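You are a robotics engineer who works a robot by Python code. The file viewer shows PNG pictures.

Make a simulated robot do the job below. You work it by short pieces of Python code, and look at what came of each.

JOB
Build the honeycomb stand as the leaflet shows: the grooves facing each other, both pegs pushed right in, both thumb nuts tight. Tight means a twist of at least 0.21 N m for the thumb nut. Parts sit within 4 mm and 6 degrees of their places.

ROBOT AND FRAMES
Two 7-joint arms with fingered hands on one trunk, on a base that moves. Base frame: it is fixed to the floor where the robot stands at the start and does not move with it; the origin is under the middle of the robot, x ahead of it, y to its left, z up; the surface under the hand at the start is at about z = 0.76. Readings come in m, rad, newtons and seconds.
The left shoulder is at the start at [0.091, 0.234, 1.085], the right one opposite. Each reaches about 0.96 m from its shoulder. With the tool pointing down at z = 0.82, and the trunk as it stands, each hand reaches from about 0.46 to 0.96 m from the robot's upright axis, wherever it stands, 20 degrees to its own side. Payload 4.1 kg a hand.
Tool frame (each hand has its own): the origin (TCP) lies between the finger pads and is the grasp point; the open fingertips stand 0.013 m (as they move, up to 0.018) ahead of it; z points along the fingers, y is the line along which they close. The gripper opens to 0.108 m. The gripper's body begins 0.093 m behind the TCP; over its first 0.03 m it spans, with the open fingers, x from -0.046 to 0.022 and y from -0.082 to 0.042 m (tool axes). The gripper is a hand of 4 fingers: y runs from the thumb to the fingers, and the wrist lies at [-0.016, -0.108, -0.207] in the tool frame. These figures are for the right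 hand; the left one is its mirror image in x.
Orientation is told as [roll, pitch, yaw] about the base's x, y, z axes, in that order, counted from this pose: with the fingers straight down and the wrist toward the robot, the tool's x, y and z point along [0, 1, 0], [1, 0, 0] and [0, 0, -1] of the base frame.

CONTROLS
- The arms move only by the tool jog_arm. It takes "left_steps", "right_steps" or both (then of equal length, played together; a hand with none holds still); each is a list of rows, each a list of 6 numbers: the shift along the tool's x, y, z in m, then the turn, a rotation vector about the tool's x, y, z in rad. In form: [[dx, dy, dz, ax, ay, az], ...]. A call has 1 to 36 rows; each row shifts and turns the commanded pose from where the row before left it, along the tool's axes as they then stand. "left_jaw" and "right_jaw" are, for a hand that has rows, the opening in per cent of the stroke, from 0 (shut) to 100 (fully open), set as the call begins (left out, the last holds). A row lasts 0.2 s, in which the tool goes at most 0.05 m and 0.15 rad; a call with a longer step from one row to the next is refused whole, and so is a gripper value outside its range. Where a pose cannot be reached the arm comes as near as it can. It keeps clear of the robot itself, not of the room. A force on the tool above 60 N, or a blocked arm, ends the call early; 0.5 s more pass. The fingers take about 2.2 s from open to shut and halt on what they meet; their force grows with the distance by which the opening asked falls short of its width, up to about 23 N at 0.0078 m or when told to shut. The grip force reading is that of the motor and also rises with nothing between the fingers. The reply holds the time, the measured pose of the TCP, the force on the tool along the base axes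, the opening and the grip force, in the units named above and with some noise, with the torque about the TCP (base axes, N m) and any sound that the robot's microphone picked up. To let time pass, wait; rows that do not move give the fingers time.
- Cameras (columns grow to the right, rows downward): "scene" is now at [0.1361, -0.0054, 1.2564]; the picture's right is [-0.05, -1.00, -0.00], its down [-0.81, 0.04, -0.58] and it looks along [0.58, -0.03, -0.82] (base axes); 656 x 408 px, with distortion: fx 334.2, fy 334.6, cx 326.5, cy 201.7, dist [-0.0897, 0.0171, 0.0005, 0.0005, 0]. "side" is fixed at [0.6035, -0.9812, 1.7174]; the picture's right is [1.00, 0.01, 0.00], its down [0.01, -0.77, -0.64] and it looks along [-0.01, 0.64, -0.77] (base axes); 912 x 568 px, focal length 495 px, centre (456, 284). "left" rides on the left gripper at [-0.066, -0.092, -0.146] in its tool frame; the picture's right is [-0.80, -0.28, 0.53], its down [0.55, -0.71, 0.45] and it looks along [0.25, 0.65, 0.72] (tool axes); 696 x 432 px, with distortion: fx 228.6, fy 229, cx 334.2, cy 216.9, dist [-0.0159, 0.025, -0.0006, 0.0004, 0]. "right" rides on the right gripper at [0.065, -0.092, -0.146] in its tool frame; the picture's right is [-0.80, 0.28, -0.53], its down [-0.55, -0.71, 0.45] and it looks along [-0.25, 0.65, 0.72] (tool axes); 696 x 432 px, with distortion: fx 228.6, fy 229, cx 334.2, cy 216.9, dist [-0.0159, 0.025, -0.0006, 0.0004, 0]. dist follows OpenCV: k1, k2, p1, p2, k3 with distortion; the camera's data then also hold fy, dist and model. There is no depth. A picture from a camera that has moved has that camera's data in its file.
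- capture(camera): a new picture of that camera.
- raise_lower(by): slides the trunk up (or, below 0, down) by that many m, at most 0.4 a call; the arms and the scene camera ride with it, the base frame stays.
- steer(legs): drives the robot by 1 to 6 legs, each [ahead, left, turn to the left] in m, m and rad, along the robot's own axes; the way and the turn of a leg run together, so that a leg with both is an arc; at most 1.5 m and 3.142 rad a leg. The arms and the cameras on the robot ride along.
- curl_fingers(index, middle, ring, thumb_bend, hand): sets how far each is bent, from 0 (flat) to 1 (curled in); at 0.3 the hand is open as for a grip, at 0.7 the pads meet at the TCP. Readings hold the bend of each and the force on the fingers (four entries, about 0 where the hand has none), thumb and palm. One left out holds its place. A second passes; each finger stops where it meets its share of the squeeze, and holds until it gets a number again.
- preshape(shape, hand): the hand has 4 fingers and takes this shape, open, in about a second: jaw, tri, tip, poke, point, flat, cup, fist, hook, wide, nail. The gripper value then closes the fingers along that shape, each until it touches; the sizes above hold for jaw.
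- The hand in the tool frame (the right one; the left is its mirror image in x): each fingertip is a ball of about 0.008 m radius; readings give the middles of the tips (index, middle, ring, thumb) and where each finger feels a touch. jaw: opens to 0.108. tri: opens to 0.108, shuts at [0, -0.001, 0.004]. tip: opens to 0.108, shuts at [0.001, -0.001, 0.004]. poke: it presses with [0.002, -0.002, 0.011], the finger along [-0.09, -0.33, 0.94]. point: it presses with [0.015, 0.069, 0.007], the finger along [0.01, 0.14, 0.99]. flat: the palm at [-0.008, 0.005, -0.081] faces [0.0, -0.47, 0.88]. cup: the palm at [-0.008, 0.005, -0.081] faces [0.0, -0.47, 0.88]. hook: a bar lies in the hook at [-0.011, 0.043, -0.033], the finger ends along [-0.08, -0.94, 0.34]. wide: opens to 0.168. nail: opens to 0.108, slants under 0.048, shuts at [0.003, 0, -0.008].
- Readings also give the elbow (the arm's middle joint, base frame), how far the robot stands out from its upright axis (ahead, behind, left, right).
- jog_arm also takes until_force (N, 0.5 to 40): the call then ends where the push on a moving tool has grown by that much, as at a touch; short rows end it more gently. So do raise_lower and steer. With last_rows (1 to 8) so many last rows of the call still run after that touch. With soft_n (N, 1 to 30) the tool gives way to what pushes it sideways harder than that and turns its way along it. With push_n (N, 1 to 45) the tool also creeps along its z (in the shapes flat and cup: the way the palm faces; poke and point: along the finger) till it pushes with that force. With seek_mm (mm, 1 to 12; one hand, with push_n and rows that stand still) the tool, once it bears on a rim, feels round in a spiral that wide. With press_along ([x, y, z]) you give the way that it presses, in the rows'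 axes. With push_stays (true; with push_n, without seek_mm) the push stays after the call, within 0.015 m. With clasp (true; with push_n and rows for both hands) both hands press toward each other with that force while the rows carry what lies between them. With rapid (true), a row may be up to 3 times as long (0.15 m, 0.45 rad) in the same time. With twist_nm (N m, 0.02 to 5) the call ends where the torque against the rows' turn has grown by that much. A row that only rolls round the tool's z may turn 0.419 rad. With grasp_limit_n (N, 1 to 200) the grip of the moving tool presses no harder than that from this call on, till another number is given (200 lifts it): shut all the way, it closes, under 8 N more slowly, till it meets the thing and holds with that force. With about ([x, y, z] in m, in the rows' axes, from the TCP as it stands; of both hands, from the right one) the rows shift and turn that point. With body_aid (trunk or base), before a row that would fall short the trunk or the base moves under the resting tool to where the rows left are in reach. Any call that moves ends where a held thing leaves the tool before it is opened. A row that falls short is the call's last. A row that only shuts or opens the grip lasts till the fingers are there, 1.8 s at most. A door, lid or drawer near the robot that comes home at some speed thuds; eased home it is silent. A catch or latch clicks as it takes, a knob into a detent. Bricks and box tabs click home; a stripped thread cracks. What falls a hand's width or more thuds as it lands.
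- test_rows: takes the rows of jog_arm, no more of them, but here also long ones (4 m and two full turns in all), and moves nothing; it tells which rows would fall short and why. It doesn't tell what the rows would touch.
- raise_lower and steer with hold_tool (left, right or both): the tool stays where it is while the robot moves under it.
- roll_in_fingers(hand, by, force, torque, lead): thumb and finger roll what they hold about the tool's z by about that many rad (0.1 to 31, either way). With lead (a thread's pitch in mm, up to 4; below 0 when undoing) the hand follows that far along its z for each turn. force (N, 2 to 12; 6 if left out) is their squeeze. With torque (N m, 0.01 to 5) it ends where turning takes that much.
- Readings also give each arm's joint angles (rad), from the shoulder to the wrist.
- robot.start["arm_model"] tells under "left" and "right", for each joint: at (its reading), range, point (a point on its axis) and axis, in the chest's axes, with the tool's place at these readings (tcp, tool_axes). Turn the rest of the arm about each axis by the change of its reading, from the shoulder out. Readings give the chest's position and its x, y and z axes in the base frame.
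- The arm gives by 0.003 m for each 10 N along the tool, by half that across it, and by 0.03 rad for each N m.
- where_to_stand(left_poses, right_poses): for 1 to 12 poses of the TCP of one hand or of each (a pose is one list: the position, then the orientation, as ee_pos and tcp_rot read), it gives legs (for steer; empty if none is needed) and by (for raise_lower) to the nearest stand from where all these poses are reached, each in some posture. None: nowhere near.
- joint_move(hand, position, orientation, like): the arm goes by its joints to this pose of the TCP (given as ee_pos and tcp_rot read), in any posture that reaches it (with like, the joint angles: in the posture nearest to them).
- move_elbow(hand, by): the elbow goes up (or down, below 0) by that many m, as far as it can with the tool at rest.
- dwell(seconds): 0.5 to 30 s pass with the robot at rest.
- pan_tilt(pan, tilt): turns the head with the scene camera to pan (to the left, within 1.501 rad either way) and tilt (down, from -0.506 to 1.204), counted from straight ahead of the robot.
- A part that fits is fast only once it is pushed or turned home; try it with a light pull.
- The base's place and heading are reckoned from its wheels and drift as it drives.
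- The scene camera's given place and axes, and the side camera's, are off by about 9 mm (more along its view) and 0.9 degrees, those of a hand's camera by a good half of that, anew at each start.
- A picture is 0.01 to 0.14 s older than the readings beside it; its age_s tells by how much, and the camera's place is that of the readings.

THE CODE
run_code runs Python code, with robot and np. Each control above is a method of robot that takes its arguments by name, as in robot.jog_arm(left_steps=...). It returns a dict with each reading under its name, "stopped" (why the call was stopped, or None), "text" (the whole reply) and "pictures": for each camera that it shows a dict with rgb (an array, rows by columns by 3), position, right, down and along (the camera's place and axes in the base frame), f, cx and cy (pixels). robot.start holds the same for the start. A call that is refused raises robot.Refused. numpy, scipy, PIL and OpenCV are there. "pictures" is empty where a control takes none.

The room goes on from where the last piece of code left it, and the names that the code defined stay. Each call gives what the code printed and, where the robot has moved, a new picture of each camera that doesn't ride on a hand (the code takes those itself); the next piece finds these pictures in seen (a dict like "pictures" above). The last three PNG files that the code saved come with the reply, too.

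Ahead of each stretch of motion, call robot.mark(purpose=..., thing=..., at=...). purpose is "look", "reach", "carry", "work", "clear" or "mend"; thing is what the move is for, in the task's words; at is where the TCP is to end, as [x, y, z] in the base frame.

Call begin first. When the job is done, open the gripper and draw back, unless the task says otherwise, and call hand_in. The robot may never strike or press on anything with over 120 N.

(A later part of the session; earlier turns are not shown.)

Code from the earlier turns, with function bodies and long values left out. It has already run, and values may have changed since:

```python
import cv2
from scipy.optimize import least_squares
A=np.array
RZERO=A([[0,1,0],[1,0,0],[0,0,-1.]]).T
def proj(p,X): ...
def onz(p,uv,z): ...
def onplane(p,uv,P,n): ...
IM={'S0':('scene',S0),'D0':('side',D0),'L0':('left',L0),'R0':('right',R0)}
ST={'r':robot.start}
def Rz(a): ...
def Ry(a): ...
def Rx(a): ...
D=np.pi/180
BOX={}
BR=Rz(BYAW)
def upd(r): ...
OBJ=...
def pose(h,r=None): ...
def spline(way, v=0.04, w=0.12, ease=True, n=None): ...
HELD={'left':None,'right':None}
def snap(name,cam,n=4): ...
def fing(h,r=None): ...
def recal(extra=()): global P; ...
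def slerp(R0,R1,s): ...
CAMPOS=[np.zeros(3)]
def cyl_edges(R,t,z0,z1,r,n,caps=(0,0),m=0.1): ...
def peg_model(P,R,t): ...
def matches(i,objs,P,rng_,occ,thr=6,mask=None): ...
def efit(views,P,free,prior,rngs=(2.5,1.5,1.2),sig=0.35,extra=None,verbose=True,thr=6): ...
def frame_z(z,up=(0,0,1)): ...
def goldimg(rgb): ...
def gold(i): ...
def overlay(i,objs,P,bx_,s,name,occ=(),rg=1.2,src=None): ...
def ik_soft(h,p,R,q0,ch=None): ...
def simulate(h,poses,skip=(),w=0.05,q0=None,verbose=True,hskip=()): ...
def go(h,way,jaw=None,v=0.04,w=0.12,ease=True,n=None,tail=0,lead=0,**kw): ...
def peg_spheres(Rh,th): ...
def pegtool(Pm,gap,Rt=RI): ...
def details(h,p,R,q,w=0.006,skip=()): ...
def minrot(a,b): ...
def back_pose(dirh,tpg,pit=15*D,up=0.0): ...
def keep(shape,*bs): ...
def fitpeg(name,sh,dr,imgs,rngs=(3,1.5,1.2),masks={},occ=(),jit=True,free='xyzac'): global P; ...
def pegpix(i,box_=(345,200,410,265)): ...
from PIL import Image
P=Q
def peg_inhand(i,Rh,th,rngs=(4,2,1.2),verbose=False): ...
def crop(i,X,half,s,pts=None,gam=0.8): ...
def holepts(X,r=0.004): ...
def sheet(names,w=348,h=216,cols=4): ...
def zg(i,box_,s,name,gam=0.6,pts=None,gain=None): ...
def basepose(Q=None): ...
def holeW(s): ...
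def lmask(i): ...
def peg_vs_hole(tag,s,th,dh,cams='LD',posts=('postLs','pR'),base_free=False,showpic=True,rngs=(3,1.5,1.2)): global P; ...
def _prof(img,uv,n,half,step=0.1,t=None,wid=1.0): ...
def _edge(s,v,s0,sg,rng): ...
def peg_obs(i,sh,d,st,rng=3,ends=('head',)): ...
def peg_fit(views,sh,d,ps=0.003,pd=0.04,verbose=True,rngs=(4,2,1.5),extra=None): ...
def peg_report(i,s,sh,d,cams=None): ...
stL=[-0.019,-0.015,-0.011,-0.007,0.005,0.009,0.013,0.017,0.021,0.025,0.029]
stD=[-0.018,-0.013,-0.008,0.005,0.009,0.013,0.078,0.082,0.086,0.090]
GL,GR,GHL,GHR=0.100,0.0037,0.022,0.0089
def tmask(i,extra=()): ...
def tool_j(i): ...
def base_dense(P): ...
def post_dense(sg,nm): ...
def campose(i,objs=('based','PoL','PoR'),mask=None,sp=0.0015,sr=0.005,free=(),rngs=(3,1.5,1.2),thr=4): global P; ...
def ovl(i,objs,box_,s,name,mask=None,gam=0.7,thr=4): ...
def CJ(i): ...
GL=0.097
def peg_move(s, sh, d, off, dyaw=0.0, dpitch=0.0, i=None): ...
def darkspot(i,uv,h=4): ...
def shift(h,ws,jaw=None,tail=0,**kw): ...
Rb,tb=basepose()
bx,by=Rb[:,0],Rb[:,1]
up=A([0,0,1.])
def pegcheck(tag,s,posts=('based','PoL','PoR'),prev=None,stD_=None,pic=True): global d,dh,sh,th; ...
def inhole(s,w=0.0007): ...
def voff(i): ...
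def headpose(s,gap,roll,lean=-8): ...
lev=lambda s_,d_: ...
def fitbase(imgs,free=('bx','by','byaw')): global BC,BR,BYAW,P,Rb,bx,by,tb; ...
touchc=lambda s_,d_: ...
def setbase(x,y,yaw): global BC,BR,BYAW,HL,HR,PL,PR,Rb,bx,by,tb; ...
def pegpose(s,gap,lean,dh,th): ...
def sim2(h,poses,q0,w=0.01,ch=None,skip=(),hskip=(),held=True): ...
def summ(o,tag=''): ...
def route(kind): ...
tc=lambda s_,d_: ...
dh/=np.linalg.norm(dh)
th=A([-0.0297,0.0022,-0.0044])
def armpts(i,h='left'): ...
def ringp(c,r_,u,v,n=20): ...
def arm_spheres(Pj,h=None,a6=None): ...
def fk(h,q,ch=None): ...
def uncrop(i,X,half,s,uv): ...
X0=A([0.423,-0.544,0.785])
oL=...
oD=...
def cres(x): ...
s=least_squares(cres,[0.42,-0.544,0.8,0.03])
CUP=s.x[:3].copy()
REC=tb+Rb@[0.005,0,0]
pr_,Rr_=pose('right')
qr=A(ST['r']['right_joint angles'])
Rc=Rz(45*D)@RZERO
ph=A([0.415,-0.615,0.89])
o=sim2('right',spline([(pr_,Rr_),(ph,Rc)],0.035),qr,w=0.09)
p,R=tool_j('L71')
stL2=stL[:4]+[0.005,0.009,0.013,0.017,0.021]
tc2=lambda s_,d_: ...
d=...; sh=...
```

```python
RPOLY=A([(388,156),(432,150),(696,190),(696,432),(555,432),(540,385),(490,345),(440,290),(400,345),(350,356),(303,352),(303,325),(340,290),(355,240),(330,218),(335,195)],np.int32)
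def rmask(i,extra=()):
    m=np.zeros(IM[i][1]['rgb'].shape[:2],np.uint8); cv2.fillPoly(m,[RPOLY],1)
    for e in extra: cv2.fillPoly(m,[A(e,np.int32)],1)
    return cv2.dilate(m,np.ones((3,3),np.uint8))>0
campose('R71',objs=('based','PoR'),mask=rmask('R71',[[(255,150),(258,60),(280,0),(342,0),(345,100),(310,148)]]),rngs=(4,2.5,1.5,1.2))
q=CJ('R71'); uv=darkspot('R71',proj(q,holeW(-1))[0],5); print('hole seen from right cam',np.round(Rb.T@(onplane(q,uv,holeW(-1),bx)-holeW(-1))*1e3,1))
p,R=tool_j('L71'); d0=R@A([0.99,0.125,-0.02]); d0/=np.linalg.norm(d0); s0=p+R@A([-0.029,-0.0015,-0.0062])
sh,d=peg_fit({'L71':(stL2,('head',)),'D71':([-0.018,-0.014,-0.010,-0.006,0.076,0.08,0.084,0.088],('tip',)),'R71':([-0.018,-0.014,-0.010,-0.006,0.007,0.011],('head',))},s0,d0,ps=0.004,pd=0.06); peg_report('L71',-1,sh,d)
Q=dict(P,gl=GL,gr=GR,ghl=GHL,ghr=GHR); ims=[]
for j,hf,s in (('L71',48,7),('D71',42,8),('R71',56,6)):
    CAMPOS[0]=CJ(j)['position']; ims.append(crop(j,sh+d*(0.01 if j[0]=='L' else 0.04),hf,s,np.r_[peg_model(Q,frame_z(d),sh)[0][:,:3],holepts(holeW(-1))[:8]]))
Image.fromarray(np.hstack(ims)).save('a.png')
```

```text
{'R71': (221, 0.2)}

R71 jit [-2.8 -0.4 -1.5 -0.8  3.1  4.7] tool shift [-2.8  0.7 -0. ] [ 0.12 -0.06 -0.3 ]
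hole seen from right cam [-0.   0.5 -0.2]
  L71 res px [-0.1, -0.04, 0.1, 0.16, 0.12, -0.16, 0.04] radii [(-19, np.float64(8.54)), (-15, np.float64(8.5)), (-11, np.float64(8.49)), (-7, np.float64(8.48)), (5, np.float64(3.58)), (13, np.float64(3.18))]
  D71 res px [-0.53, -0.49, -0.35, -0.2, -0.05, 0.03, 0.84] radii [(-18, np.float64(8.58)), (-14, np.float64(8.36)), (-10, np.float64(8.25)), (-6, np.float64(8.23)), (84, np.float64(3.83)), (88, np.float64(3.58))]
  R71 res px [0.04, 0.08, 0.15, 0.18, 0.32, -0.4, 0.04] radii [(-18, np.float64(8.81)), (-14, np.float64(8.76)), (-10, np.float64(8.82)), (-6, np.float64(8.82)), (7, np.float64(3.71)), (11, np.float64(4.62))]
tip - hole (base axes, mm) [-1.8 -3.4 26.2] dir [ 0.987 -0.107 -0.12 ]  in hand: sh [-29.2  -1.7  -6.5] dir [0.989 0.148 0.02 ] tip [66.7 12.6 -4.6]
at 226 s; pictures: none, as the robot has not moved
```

```python
Image.fromarray(np.hstack(ims)).save('b.png')
th,dh=R.T@(sh-p),R.T@d; HELD['left']=peg_spheres(frame_z(dh,(0,0,-1)),th)
q0=A(ST['r']['left_joint angles']); pl_,Rl_=pose('left'); vo71=tool_j('L71')[0]-pl_; print(vo71)
for dy,dp in ((0,0),(-0.03,-0.02),(-0.05,-0.04)):
    w1=peg_move(-1,sh,d,[-0.005,0.0,0.012],dy-0.02,dp-0.03,'L71'); w2=peg_move(-1,sh,d,[-0.0045,0.0004,0.0],dy,dp,'L71')
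    ps=spline([(pl_,Rl_),w1,w2],0.006,0.04); o=sim2('left',[(a+vo71,b) for a,b in ps],q0,hskip=('base','table')); summ(o,f'{dy} {dp}'); details('left',w2[0]+vo71,w2[1],o[-1][0],w=0.003)
```

```text
[ 0.0011 -0.002  -0.0027]
0 0 8 arm (0.006, 'easel', 7) hand (0.013, 'easel', 4) held (0.02, 'efoot', 7) bad [] marg 0.45 dq 0.04 q [ 0.88  0.05 -1.99  1.29  0.04 -0.42  1.16] elb [ 0.44 -0.    1.16]
      [('table', 'hand', 32, 0.017), ('easel', 'hand', 33, 0.017), ('easel', 'arm', 15, 0.006), ('efoot', 'hand', 11, 0.025), ('gus2', 'hand', 33, 0.018)]
-0.03 -0.02 8 arm (0.012, 'easel', 7) hand (0.016, 'easel', 3) held (0.022, 'efoot', 7) bad [] marg 0.45 dq 0.03 q [ 0.91  0.05 -2.    1.29  0.08 -0.38  1.15] elb [ 0.44 -0.    1.17]
      [('table', 'hand', 32, 0.018), ('easel', 'hand', 33, 0.02), ('easel', 'arm', 15, 0.012), ('efoot', 'hand', 11, 0.026), ('gus2', 'hand', 33, 0.023)]
-0.05 -0.04 8 arm (0.017, 'easel', 7) hand (0.019, 'easel', 1) held (0.024, 'efoot', 7) bad [] marg 0.46 dq 0.02 q [ 0.93  0.05 -2.01  1.29  0.11 -0.35  1.14] elb [ 0.45 -0.01  1.17]
      [('table', 'hand', 18, 0.019), ('easel', 'hand', 33, 0.022), ('easel', 'arm', 15, 0.017), ('efoot', 'hand', 11, 0.026), ('gus2', 'hand', 33, 0.028)]
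at 226 s; pictures: none, as the robot has not moved
```

```python
r=upd(robot.move_elbow(hand='left',by=0.025)); print(r['stopped'],r['left_joint angles'],r['left_elbow'],r['left_ee_pos'])
q0=A(r['left_joint angles']); pl2,Rl2=pose('left'); print(pl2-pl_)
dy,dp=-0.03,-0.02
w1=peg_move(-1,sh,d,[-0.0055,0.0,0.012],dy-0.02,dp-0.03,'L71'); w2=peg_move(-1,sh,d,[-0.0045,0.0004,0.0],dy,dp,'L71')
ps=spline([(pl2,Rl2),w1,w2],0.006,0.04); o=sim2('left',[(a+vo71,b) for a,b in ps],q0,hskip=('base','table')); summ(o)
if min(x[2][0] for x in o)>0.02:
    robot.mark(purpose='carry',thing='peg',at=list(map(float,w2[0])))
    r=go('left',[w1,w2],v=0.006,w=0.04,tail=2); fing('left')
    def pegR(tag,prev,sD=[-0.018,-0.014,-0.010,-0.006,0.076,0.08,0.084,0.088],sR=[-0.018,-0.014,-0.010,-0.006,0.007],extra=None,enD=('tip',)):
        global sh,d,th,dh
        L,Dd,Rr='L'+tag,'D'+tag,'R'+tag; snap(L,'left',6); snap(Dd,'side',8); snap(Rr,'right',6)
        for k in range(6): P[f'j{L}_{k}']=P[f'jL{prev}_{k}']; P[f'j{Rr}_{k}']=P[f'jR{prev}_{k}']
        campose(L,objs=('based','PoR','bar'),rngs=(4,2.5,1.5,1.2)); campose(Rr,objs=('based','PoR'),mask=rmask(Rr,[[(255,160),(258,60),(280,0),(352,0),(355,110),(310,160)]]),rngs=(4,2.5,1.5,1.2))
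        p,R=tool_j(L); sh,d=peg_fit({L:(stL2,('head',)),Dd:(sD,enD),Rr:(sR,('head',))},p+R@th,R@dh,ps=0.004,pd=0.06,extra=extra); peg_report(L,-1,sh,d); th,dh=R.T@(sh-p),R.T@d
        Q=dict(P,gl=GL,gr=GR,ghl=GHL,ghr=GHR); ims=[]
        for j,hf,s in ((L,50,5),(Dd,42,6),(Rr,50,5)):
            CAMPOS[0]=CJ(j)['position']; ims.append(crop(j,sh+d*(0.01 if j[0]=='L' else 0.04),hf,s,np.r_[peg_model(Q,frame_z(d),sh)[0][:,:3],holepts(holeW(-1))[:8]])[:500])
        Image.fromarray(np.hstack(ims)).save('a.png')
    pegR('72','71')
```

```text
None [1.152, 0.04, -2.178, 1.302, -0.18, -0.168, 1.702] [0.4932, -0.026, 1.2357] [0.4452, -0.4107, 0.8242]
[ 0.0001  0.0002 -0.0002]
 8 arm (0.028, 'easel', 6) hand (0.016, 'easel', 3) held (0.021, 'efoot', 7) bad [] marg 0.38 dq 0.04 q [ 1.04  0.   -2.17  1.23 -0.19 -0.31  1.63] elb [ 0.47 -0.03  1.2 ]
  go left 10 rows; stopped None err [ 0.5  0.2 -0.7] [ 0.4  0.3 -0.3] F [0.4, -0.2, -1.0] w 0.0007 q [1.08, -0.003, -2.215, 1.25, -0.248, -0.312, 1.742] elb [0.4776, -0.0332, 1.2127]  clr (0.024, 'easel')
   tips [[-0.0099, 0.0086, 0.0047], [0.0097, 0.0086, 0.0047], [0.0266, -0.0092, -0.016], [-0.0022, -0.0049, 0.0031]] 
   touch [[-0.0083, 0.0049, -0.0029], [0.0109, 0.0066, -0.0028], None, [-0.0039, -0.0001, -0.0034]] ff [1.4, 0.4, 0.4, 0.0, 1.7, 0.0] w 0.0007 g 1.6 F [-0.05, 0.15, -1.1] T [0.02, -0.01, 0.01]
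{'L72': (45, 0.15)}

L72 jit [ 0.4  0.5  4.7  2.4 -3.9 10.1] tool shift [ 2.2 -3.1 -3. ] [ 0.   -0.52 -0.37]
{'R72': (200, 0.19)}

R72 jit [-2.8  0.5 -2.3  0.9  3.3  5.3] tool shift [-3.3 -0.1  0.2] [ 0.21 -0.1  -0.27]
  L72 res px [0.1, -0.23, 0.0, 0.13, 0.15, -0.54, 0.07, -0.26] radii [(-19, np.float64(8.45)), (-15, np.float64(8.18)), (-11, np.float64(8.33)), (-7, np.float64(8.4)), (5, np.float64(3.5)), (9, np.float64(3.42)), (13, np.float64(2.88))]
  D72 res px [-0.81, -0.65, -0.4, -0.22, -0.17, 0.16, -0.26] radii [(-18, np.float64(8.39)), (-14, np.float64(8.43)), (-10, np.float64(8.68)), (-6, np.float64(8.29)), (84, np.float64(4.69)), (88, np.float64(4.99))]
  R72 res px [0.09, 0.07, 0.29, 0.2, 0.73] radii [(-18, np.float64(8.61)), (-14, np.float64(8.55)), (-10, np.float64(8.23)), (-6, np.float64(7.77))]
tip - hole (base axes, mm) [-2.2  0.8 -0.8] dir [ 0.999 -0.041 -0.029]  in hand: sh [-28.5  -2.4  -8. ] dir [0.988 0.15  0.034] tip [67.3 12.2 -4.7]
at 229 s; pictures: scene, side, a.png
```

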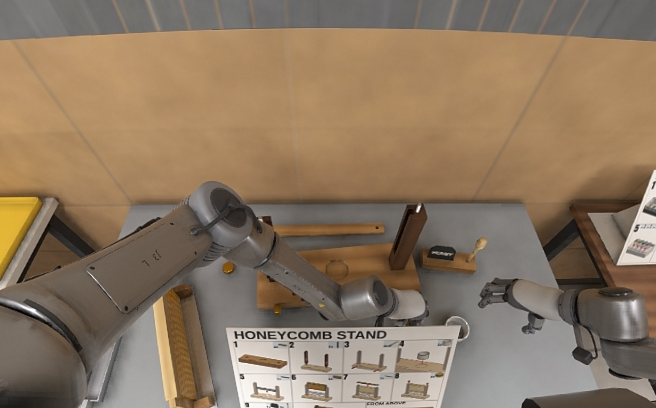

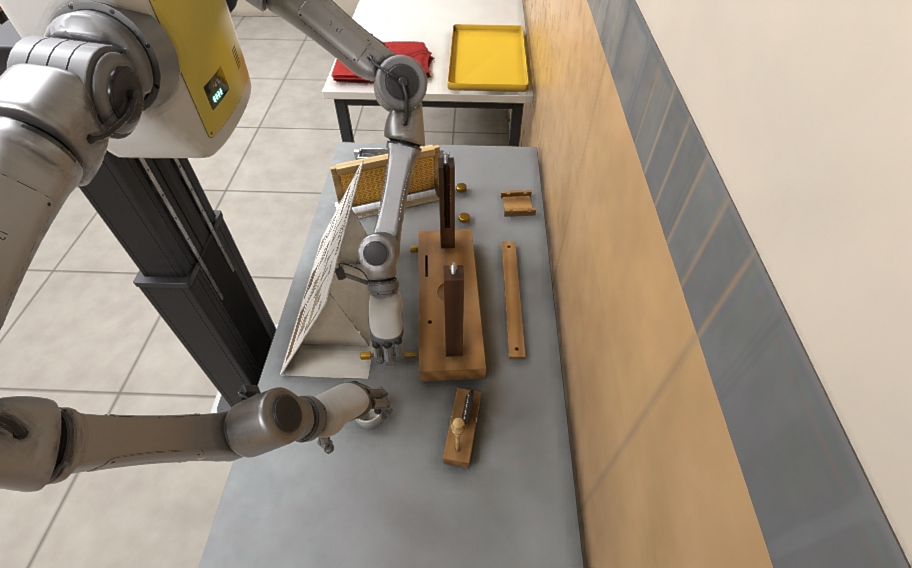

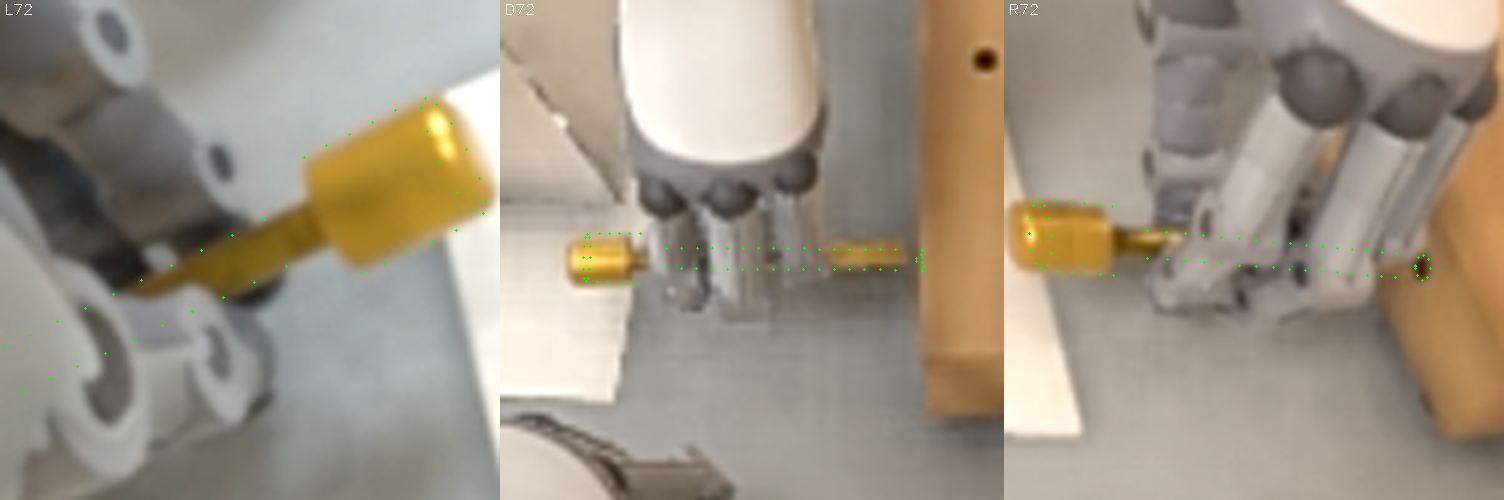

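```python
H=holeW(-1); sh2=sh-bx*0.005+up*0.0; d2=Rb@A([1,-0.02,0.0]); d2/=np.linalg.norm(d2)
sh2=H-bx*0.008+up*0.001-d2*GL
s_,d_=peg_fit({'D72':([-0.018,-0.014,-0.010,-0.006,0.070,0.074,0.078,0.082,0.086,0.090],('head','tip')),'R72':([-0.018,-0.014,-0.010,-0.006,0.006],('head',))},sh2,d2,ps=0.004,pd=0.06); peg_report('L72',-1,s_,d_)
Q=dict(P,gl=GL,gr=GR,ghl=GHL,ghr=GHR); ims=[]
for j,hf,s in (('D72',15,24),('R72',15,24)):
    CAMPOS[0]=CJ(j)['position']; ims.append(crop(j,H-bx*0.012,hf,s,np.r_[peg_model(Q,frame_z(d_),s_)[0][:,:3],holepts(H)[:8]]))
Image.fromarray(np.hstack(ims)).save('a.png')
ovl('L72',['based','PoR','bar'],(60,260,330,432),5,'b.png',tmask('L72'))
```

```text
D72 res px [-0.26, -0.26, -0.17, -0.02, 0.24, -0.37, -0.07, 0.32, -0.27] radii [(-18, np.float64(8.0)), (-14, np.float64(8.34)), (-10, np.float64(8.32)), (-6, np.float64(8.38)), (70, np.float64(3.04)), (78, np.float64(5.53)), (90, np.float64(4.52))]
  R72 res px [-0.39, 0.11, 0.07, 0.27, 0.34, -0.76] radii [(-18, np.float64(8.66)), (-14, np.float64(8.39)), (-10, np.float64(8.35)), (-6, np.float64(8.03)), (6, np.float64(3.35))]
tip - hole (base axes, mm) [-8.8 -1.7  3.2] dir [ 0.999 -0.021 -0.044]  in hand: sh [-35.6   1.6 -13.2] dir [0.99  0.129 0.047] tip [60.5 14.1 -8.6]
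at 229 s; pictures: a.png, b.png
```

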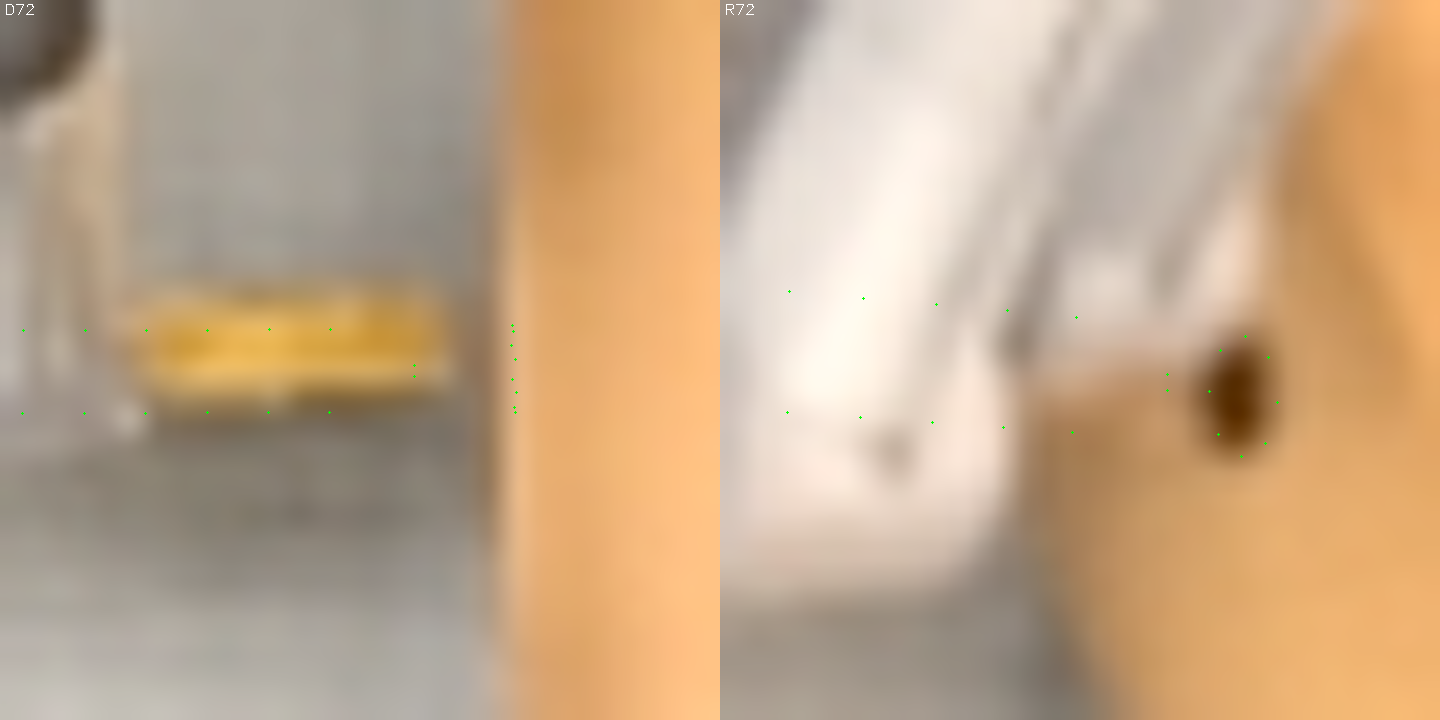

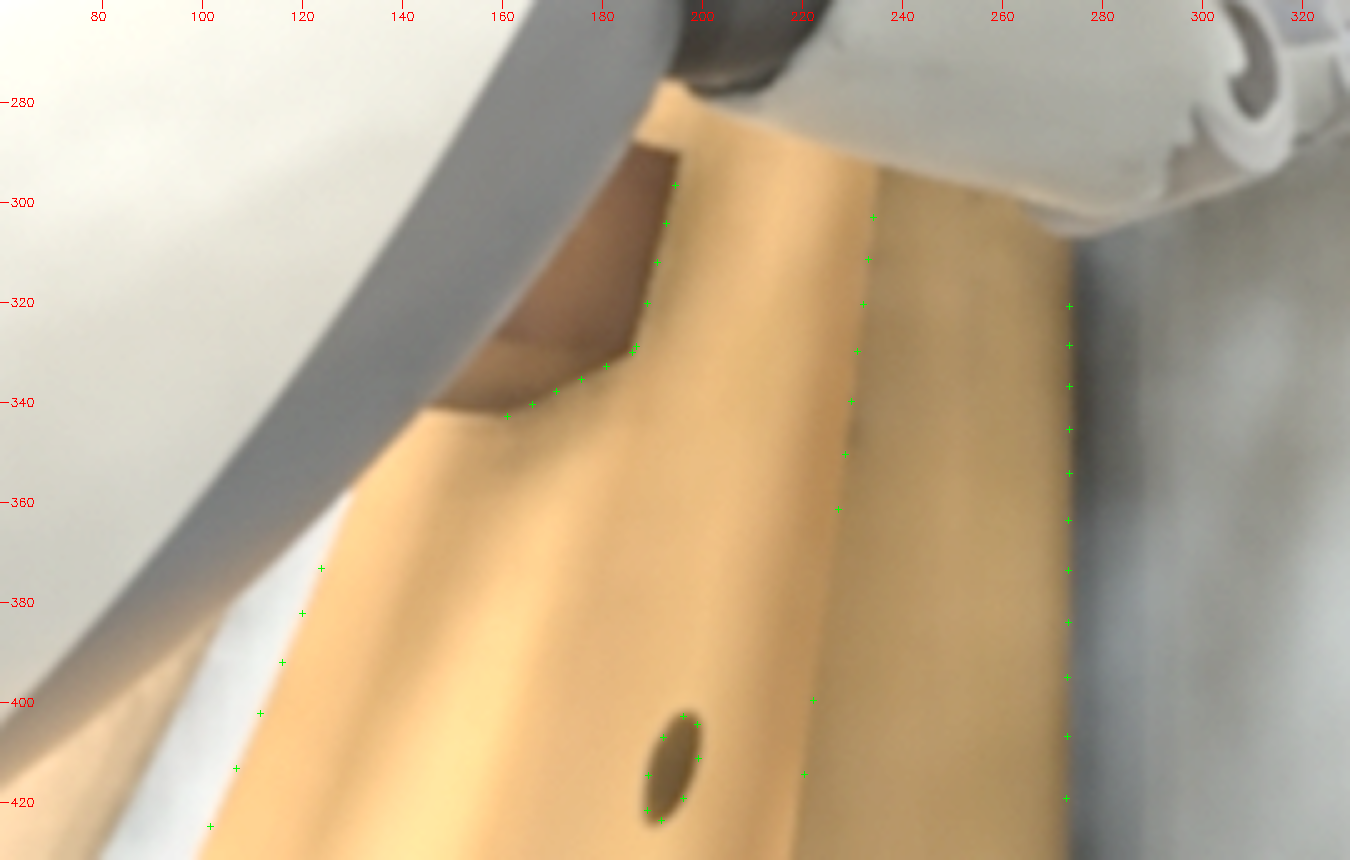

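```python
def chan(i):
    x=IM[i][1]['rgb'].astype(float)
    if i[0]=='D': f=(x[...,0]-x[...,2])/(x[...,0]+x[...,2]+10); return 200-np.clip(f,0,0.36)*400
    return x[...,2]
def peg_obs(i,sh,d,st,rng=3,ends=('head',)):
    q=CJ(i); x0,y0=np.maximum(proj(q,sh)[0].astype(int)-150,0); img=chan(i)[y0:y0+300,x0:x0+300]; o=A([x0,y0]); obs=[]; wd=[]
    for z in st:
        r_=GHR if z<0 else GR; X=sh+d*z; v=q['position']-X; u=np.cross(d,v); u/=np.linalg.norm(u)
        c,c2,e=proj(q,A([X,X+d*0.001,X+u*r_])); t=(c2-c)/np.linalg.norm(c2-c); n=A([-t[1],t[0]]); h=abs((e-c)@n)
        s,pv=_prof(img,c-o,n,h+rng+3); a,ga=_edge(s,pv,-h,-1,rng); b,gb=_edge(s,pv,h,1,rng)
        if a is None or b is None or b<a: continue
        obs.append(('c',z,c+n*(a+b)/2,n)); wd.append((round(z*1e3),round(float((b-a)/2/h*r_*1e3),2)))
    for en in ends:
        z,sg=(-GHL,-1) if en=='head' else (GL,1); X=sh+d*z; v=q['position']-X; vp=v-d*(v@d); vp/=np.linalg.norm(vp)
        r_=GHR*0.8 if en=='head' else 0.001; cand=[X+vp*r_,X-vp*r_]; c,c2=proj(q,A([X,X+d*0.001*sg])); t=(c2-c)/np.linalg.norm(c2-c)
        k=int(np.argmax([(proj(q,x)[0]-c)@t for x in cand])); c=proj(q,cand[k])[0]; s,pv=_prof(img,c-o,t,rng+4,wid=0.5); a,ga=_edge(s,pv,0,1,rng+1)
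        if a is not None: obs.append(('e',z,c+t*a,t,(1-2*k)*r_))
    return obs,wd
sh2=H-bx*0.006+up*0.001+by*0.0015-d2*GL; sD=[-0.018,-0.014,-0.010,-0.006,0.070,0.074,0.078,0.082,0.086,0.090]; sR=[-0.018,-0.014,-0.010,-0.006]
for V in ({'D72':(sD,('head','tip')),'L72':(stL2,())},{'D72':(sD,('head','tip')),'L72':(stL2,()),'R72':(sR,())}):
    s_,d_=peg_fit(V,sh2,d2,ps=0.004,pd=0.06); peg_report('L72',-1,s_,d_)
p,R=tool_j('L71'); s71,d71=peg_fit({'D71':(sD[:4]+sD[6:],('head','tip')),'L71':(stL2,())},p+R@A([-0.031,-0.0015,-0.0062]),R@A([0.989,0.148,0.02]),ps=0.004,pd=0.06); peg_report('L71',-1,s71,d71)
p,R=tool_j('L45'); s45,d45=peg_fit({'D45':(stD[3:],('tip',)),'L45':(stL,())},p+R@A([-0.0416,0.0016,-0.0034]),R@A([0.999,0.018,-0.027]),ps=0.004,pd=0.06); peg_report('L45',1,s45,d45)
```

```text
D72 res px [-0.07, -0.03, 0.04, 0.07, 0.26, -0.13, -0.08, -0.01, 0.02, 0.01, -0.45, -0.38] radii [(-18, 8.61), (-14, 8.66), (-10, 8.62), (-6, 8.35), (70, 4.22), (74, 5.58), (78, 6.03), (82, 5.9), (86, 5.86), (90, 5.84)]
  L72 res px [-0.9, 0.13, 0.15, -0.06, 0.14, 0.1, -0.16, -0.06] radii [(-19, 8.57), (-15, 8.53), (-11, 8.49), (-7, 8.35), (5, 3.62), (9, 3.53), (13, 3.35), (17, 2.89)]
tip - hole (base axes, mm) [-6.9  2.3  0.7] dir [ 1.    -0.022 -0.006]  in hand: sh [-33.4  -2.6  -7.2] dir [0.991 0.132 0.009] tip [62.8 10.2 -6.3]
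  D72 res px [-0.53, -0.48, -0.38, -0.35, 0.22, -0.16, -0.11, -0.02, 0.02, 0.03, -0.44, -0.37] radii [(-18, 8.58), (-14, 8.66), (-10, 8.62), (-6, 8.36), (70, 4.22), (74, 5.56), (78, 6.03), (82, 5.9), (86, 5.85), (90, 5.83)]
  L72 res px [-0.64, 0.16, 0.12, -0.02, 0.15, 0.12, -0.25, -0.04] radii [(-19, 8.43), (-15, 8.47), (-11, 8.4), (-7, 8.31), (5, 3.58), (9, 3.51), (13, 3.28), (17, 2.87)]
  R72 res px [-0.11, 0.33, 0.37, 0.42] radii [(-18, 8.75), (-14, 8.66), (-10, 8.6), (-6, 8.22)]
tip - hole (base axes, mm) [-7.   2.3  0.6] dir [ 1.    -0.028 -0.015]  in hand: sh [-33.3  -3.1  -8. ] dir [0.99  0.138 0.019] tip [62.7 10.3 -6.2]
  D71 res px [-0.01, -0.05, 0.04, 0.03, -0.08, -0.07, 0.02, 0.13, -0.58, -0.43] radii [(-18, 8.61), (-14, 8.87), (-10, 8.88), (-6, 8.51), (78, 5.12), (82, 5.33), (86, 5.39), (90, 5.58)]
  L71 res px [-0.05, -0.11, 0.02, 0.14, 0.13, 0.14, -0.25, -0.06] radii [(-19, 8.33), (-15, 8.56), (-11, 8.53), (-7, 8.51), (5, 3.62), (9, 3.58), (13, 3.35), (17, 3.15)]
tip - hole (base axes, mm) [-4.4 -1.6 28.7] dir [ 0.992 -0.089 -0.094]  in hand: sh [-32.3  -2.   -6.3] dir [ 0.991  0.132 -0.006] tip [63.9 10.8 -6.9]
  D45 res px [0.05, 0.0, -0.07, 0.02, 0.06, -0.03, -0.04, 0.01] radii [(5, 3.82), (9, 3.73), (13, 3.3), (78, 3.67), (82, 4.08), (86, 4.36), (90, 4.34)]
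  L45 res px [-0.23, -0.12, 0.06, 0.24, 0.38, 0.03, 0.07, -0.17, -0.05, 0.03, -0.09] radii [(-19, 8.28), (-15, 8.41), (-11, 8.06), (-7, 8.22), (5, 3.31), (9, 3.59), (13, 3.6), (17, 3.58), (21, 3.63), (25, 3.61), (29, 3.67)]
tip - hole (base axes, mm) [-6.2  0.5 -0.7] dir [ 1.    -0.01   0.002]  in hand: sh [-42.7   1.6  -3.4] dir [ 1.     0.018 -0.026] tip [54.2  3.3 -5.9]
at 229 s; pictures: none, as the robot has not moved
```

```python
p,R=tool_j('L72'); th,dh=R.T@(s_-p),R.T@d_
robot.mark(purpose='work',thing='peg',at=list(map(float,pose('left')[0]+0.032*bx)))
r=shift('left',[0.0015*bx-0.0012*by-0.0003*up]*2+[0.001*bx],tail=1)
def pegR(tag,prev,sD=sD,enD=('head','tip'),extra=None,pic=True):
    global sh,d,th,dh
    L,Dd,Rr='L'+tag,'D'+tag,'R'+tag; snap(L,'left',6); snap(Dd,'side',8); snap(Rr,'right',6)
    for k in range(6): P[f'j{L}_{k}']=P[f'jL{prev}_{k}']; P[f'j{Rr}_{k}']=P[f'jR{prev}_{k}']
    campose(L,objs=('based','PoR','bar'),rngs=(4,2.5,1.5,1.2))
    p,R=tool_j(L); sh,d=peg_fit({L:(stL2,()),Dd:(sD,enD)},p+R@th,R@dh,ps=0.004,pd=0.06,extra=extra); peg_report(L,-1,sh,d); th,dh=R.T@(sh-p),R.T@d
    Q=dict(P,gl=GL,gr=GR,ghl=GHL,ghr=GHR); ims=[]
    for j,hf,s in ((L,50,5),(Dd,42,6),(Rr,50,5)):
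        CAMPOS[0]=CJ(j)['position']; ims.append(crop(j,sh+d*(0.01 if j[0]=='L' else 0.04),hf,s,np.r_[peg_model(Q,frame_z(d),sh)[0][:,:3],holepts(holeW(-1))[:8]])[:500])
    Image.fromarray(np.hstack(ims)).save('a.png')
pegR('73','72')
```

```text
shift left moved [ 3.7 -2.8 -1.9] stopped None F [-0.8, 0.1, -1.2] T [-0.03, -0.02, 0.02] w 0.0007 
{'L73': (44, 0.21)}

L73 jit [-0.1  1.5  4.1  2.2 -6.2 13.9] tool shift [ 3.4 -2.  -2.4] [ 0.04 -0.76 -0.44]
  L73 res px [0.06, -0.18, 0.02, 0.04, 0.08, 0.1, -0.23] radii [(-15, 8.55), (-11, 8.35), (-7, 8.43), (5, 4.01), (9, 3.55), (13, 3.56), (17, 3.03)]
  D73 res px [0.06, 0.02, -0.04, -0.09, 0.35, -0.05, -0.09, -0.07, 0.0, 0.04, -0.01] radii [(-18, 8.61), (-14, 8.7), (-10, 8.68), (-6, 8.67), (70, 3.71), (74, 4.85), (78, 5.28), (82, 5.43), (86, 5.47), (90, 5.48)]
tip - hole (base axes, mm) [-4.3 -0.2  0.1] dir [ 1.    -0.019 -0.002]  in hand: sh [-34.8  -2.6  -6.9] dir [0.992 0.13  0.006] tip [61.3 10.  -6.4]
at 230 s; pictures: scene, side, a.png
```

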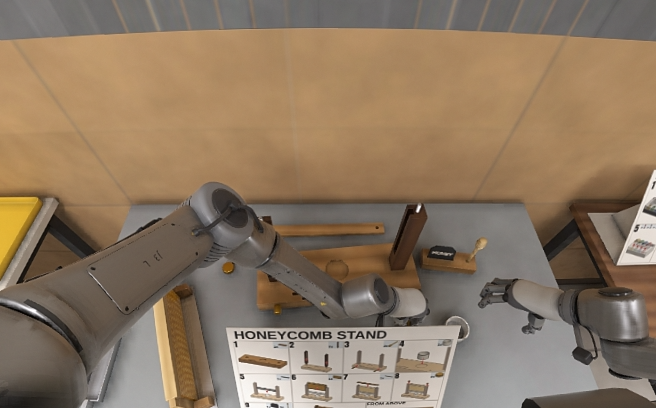

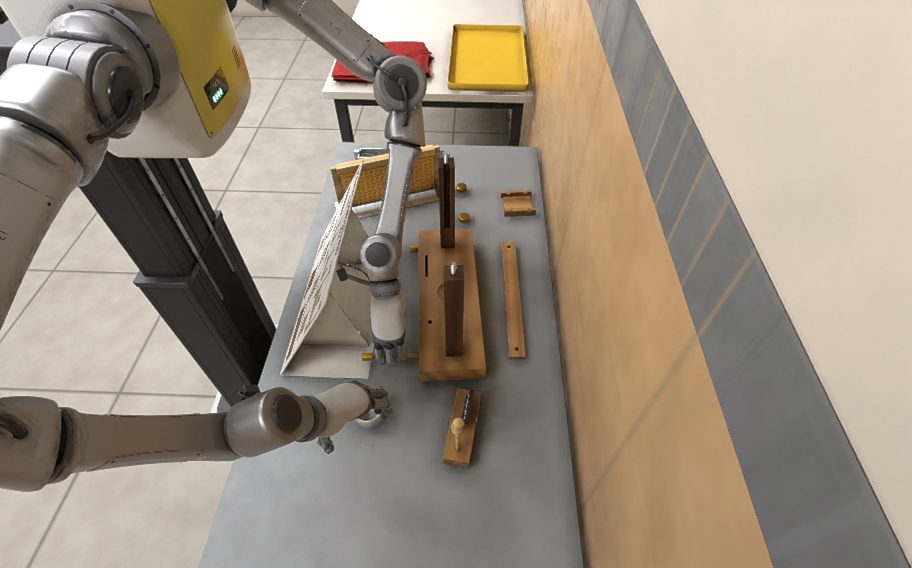

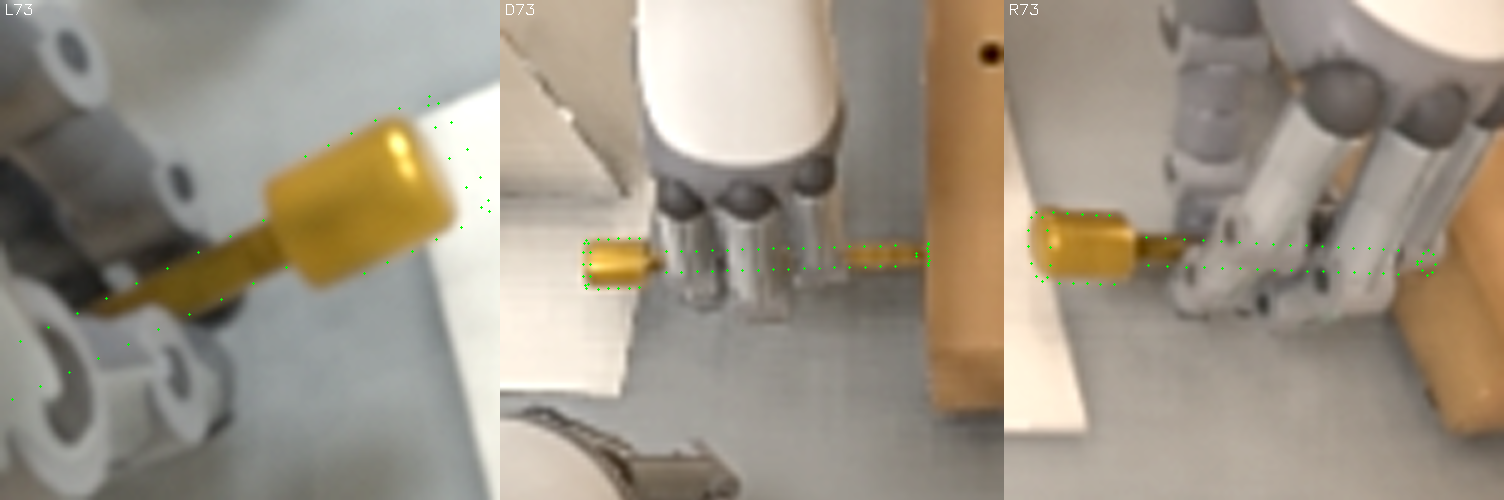

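```python
r=shift('left',[0.0015*bx]*5+[0.003*bx-0.0002*by]*7,until_force=3,tail=1); fing('left')
pegR('74','73',sD=sD[:4],enD=('head',),extra=inhole(-1))
```

```text
shift left moved [28.2  0.9  1. ] stopped None F [0.0, -0.7, -1.1] T [0.01, -0.04, -0.01] w 0.0002 
   tips [[-0.0092, 0.009, 0.0053], [0.0085, 0.0082, 0.0051], [0.0266, -0.0092, -0.016], [-0.0014, -0.0043, 0.0025]] 
   touch [[-0.0089, 0.006, -0.0029], [0.0096, 0.008, -0.0027], None, [-0.0028, 0.0004, -0.0031]] ff [1.9, 0.7, 0.2, 0.0, 2.3, 0.0] w 0.0002 g 2.1 F [0.0, -0.7, -1.1] T [0.01, -0.04, -0.01]
{'L74': (42, 0.21)}

L74 jit [-0.   0.1  3.5  5.5 -4.5  5.2] tool shift [ 1.8 -3.1 -1.6] [-0.26 -0.35 -0.25]
  L74 res px [-0.13, 0.0, 0.09, 0.24, 0.04, 0.01, -0.49] radii [(-15, 8.35), (-11, 8.39), (-7, 8.42), (5, 3.93), (9, 3.57), (13, 3.57), (17, 3.28)]
  D74 res px [0.03, -0.06, -0.04, 0.07, -0.0] radii [(-18, 8.52), (-14, 8.94), (-10, 9.04), (-6, 9.08)]
tip - hole (base axes, mm) [23.5  0.   0. ] dir [ 1.     0.017 -0.006]  in hand: sh [-35.3  -1.3  -7.2] dir [0.995 0.097 0.001] tip [61.3  8.1 -7.1]
at 233 s; pictures: scene, side, a.png
```

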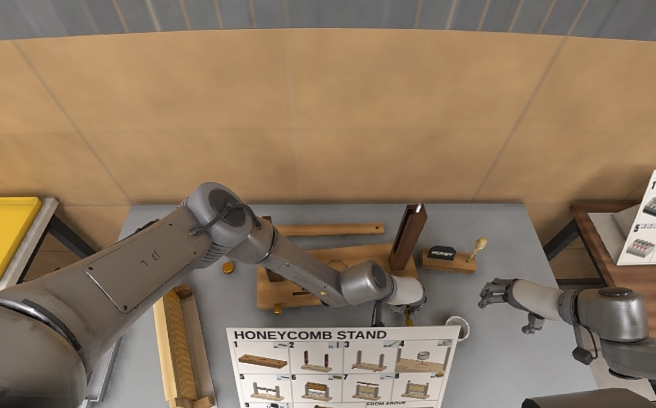

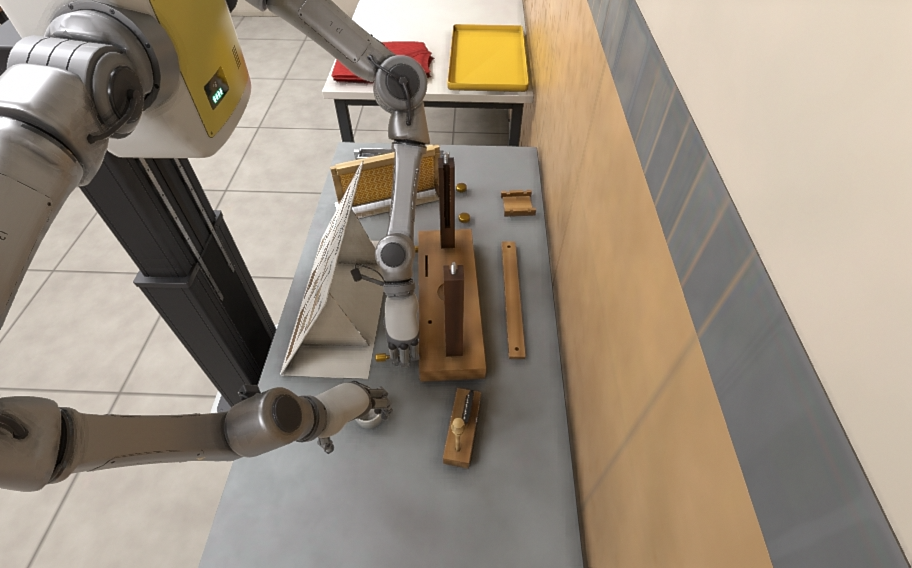

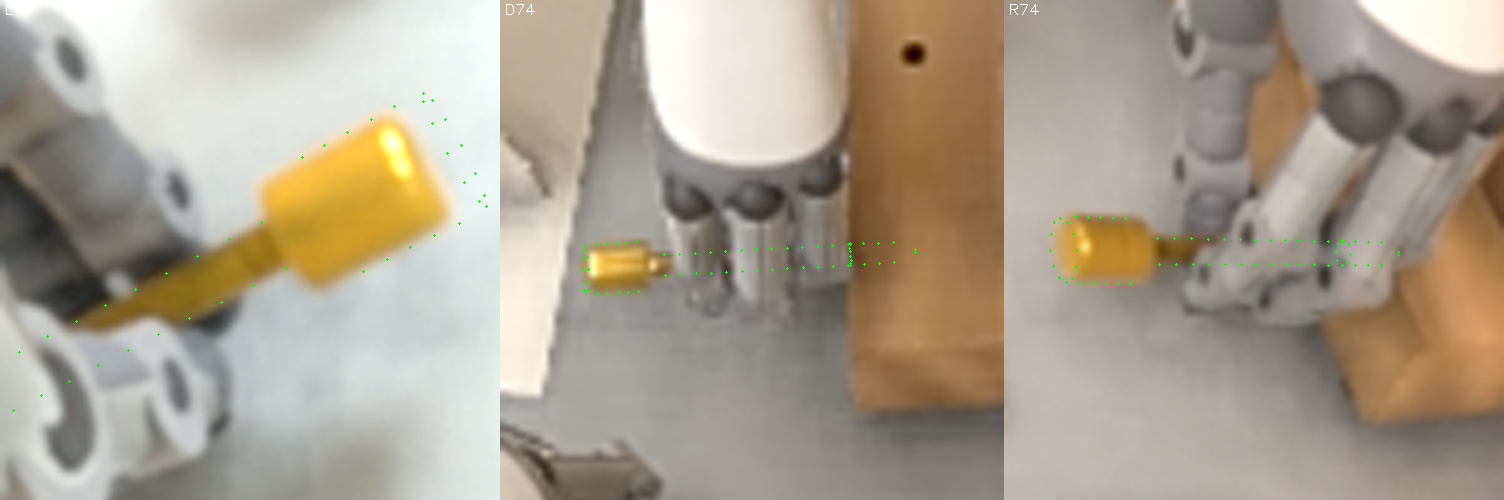

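```python
robot.mark(purpose='reach',thing='peg',at=list(map(float,holeW(-1)-0.085*bx)))
r=upd(robot.curl_fingers(index=0.58,middle=0.58,thumb_bend=0.58,ring=0.97,hand='left')); print(r['left_bend']); fing('left')
snap('L75','left',6); snap('D75','side',8)
for k in range(6): P[f'jL75_{k}']=P[f'jL74_{k}']
campose('L75',objs=('based','PoR','bar'),rngs=(4,2.5,1.5,1.2)); H=holeW(-1)
d0=Rb@A([1,0.01,0.07]); d0/=np.linalg.norm(d0)
sh,d=peg_fit({'L75':(stL2,('head',)),'D75':(sD[:4],())},H-d0*0.070,d0,ps=0.004,pd=0.06,rngs=(7,5,3,1.5),extra=inhole(-1)); peg_report('L75',-1,sh,d,['L75','D75'])
vo,vR=voff('L75'); print(vo); HELD['left']=None
pl_,Rl_=pose('left'); q0=A(ST['r']['left_joint angles']); hc=sh-d*0.0135
for roll in (0,3,6):
    Rt=BR@Ry(roll*D)@Rx(-3*D)@Rz(-90*D)@RZERO; pG=hc-Rt@A([0,0.001,0.0045]); pU=pG+A([0.02,0,0.028])
    ps=spline([(pl_+vo,Rl_),(pl_+vo+[-0.004,0,0.016],slerp(Rl_,Rt,0.3)),(pU,Rt)],0.012)+spline([(pU,Rt),(pG+[0.004,0,0.012],Rt),(pG,Rt)],0.008)
    o=sim2('left',ps,q0,w=0.04,hskip=('base','table','efoot')); summ(o,f'roll {roll}')
    Re=BR@Ry(-8*D)@Rx(-3*D)@Rz(-90*D)@RZERO; pE=H-bx*0.0135-Re@A([0,0.001,0.0045])
    summ(sim2('left',spline([(pG,Rt),(pE,Re)],0.01),o[-1][0],w=0.018,hskip=('base','table','efoot')),'   push')
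```

```text
[0.64, 0.64, 0.83, 0.6]
   tips [[-0.0083, 0.0151, 0.0056], [0.0107, 0.0161, 0.0054], [0.0254, -0.0202, -0.0267], [0.0021, -0.0241, 0.0044]] 
   touch None ff [0.1, 0.1, 0.0, 0.1, 0.0, 0.1] w 0.0259 g 0.1 F [0.25, 0.13, -0.42] T [0.0, 0.01, 0.01]
{'L75': (41, 0.23)}

L75 jit [-0.1  0.4  3.4  6.  -3.1  6.8] tool shift [ 1.7 -2.9 -1.7] [-0.22 -0.35 -0.37]
  L75 res px [-0.07, -0.06, 0.09, 0.11, -0.15, -0.16, 0.32, 0.05, 0.01] radii [(-19, 8.48), (-15, 8.45), (-11, 8.37), (-7, 8.38), (5, 3.54), (9, 3.54), (13, 3.21), (21, 3.25)]
  D75 res px [0.09, 0.05, -0.03, -0.12] radii [(-18, 9.16), (-14, 9.02), (-10, 8.91), (-6, 8.25)]
tip - hole (base axes, mm) [29.   0.2  0.8] dir [ 0.998 -0.01   0.065]  in hand: sh [-29.1  -3.5  -1.1] dir [ 0.99   0.125 -0.067] tip [66.9  8.6 -7.6]
[ 0.0017 -0.0029 -0.0017]
roll 0 13 arm (0.031, 'easel', 10) hand (0.016, 'easel', 9) held (9, None, 0) bad [] marg 0.37 dq 0.03 q [ 1.06 -0.01 -2.18  1.24 -0.15 -0.24  1.51] elb [ 0.47 -0.04  1.2 ]
   push 9 arm (0.03, 'postL', 8) hand (0.022, 'easel', 0) held (9, None, 0) bad [] marg 0.39 dq 0.01 q [ 1.09  0.   -2.16  1.15 -0.18 -0.24  1.47] elb [ 0.48 -0.04  1.21]
roll 3 13 arm (0.032, 'postL', 0) hand (0.021, 'easel', 9) held (9, None, 0) bad [] marg 0.38 dq 0.03 q [ 1.06 -0.01 -2.18  1.2  -0.18 -0.16  1.59] elb [ 0.47 -0.04  1.21]
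   push 9 arm (0.029, 'postL', 8) hand (0.026, 'easel', 0) held (9, None, 0) bad [] marg 0.39 dq 0.01 q [ 1.1  -0.   -2.17  1.15 -0.21 -0.23  1.51] elb [ 0.48 -0.04  1.22]
roll 6 13 arm (0.03, 'postL', 2) hand (0.027, 'easel', 8) held (9, None, 0) bad [] marg 0.39 dq 0.04 q [ 1.06 -0.01 -2.18  1.16 -0.22 -0.08  1.65] elb [ 0.47 -0.04  1.2 ]
   push 9 arm (0.029, 'postL', 6) hand (0.031, 'easel', 0) held (9, None, 0) bad [] marg 0.38 dq 0.02 q [ 1.1  -0.   -2.18  1.14 -0.23 -0.23  1.55] elb [ 0.48 -0.04  1.22]
at 234 s; pictures: scene, side, a.png
```

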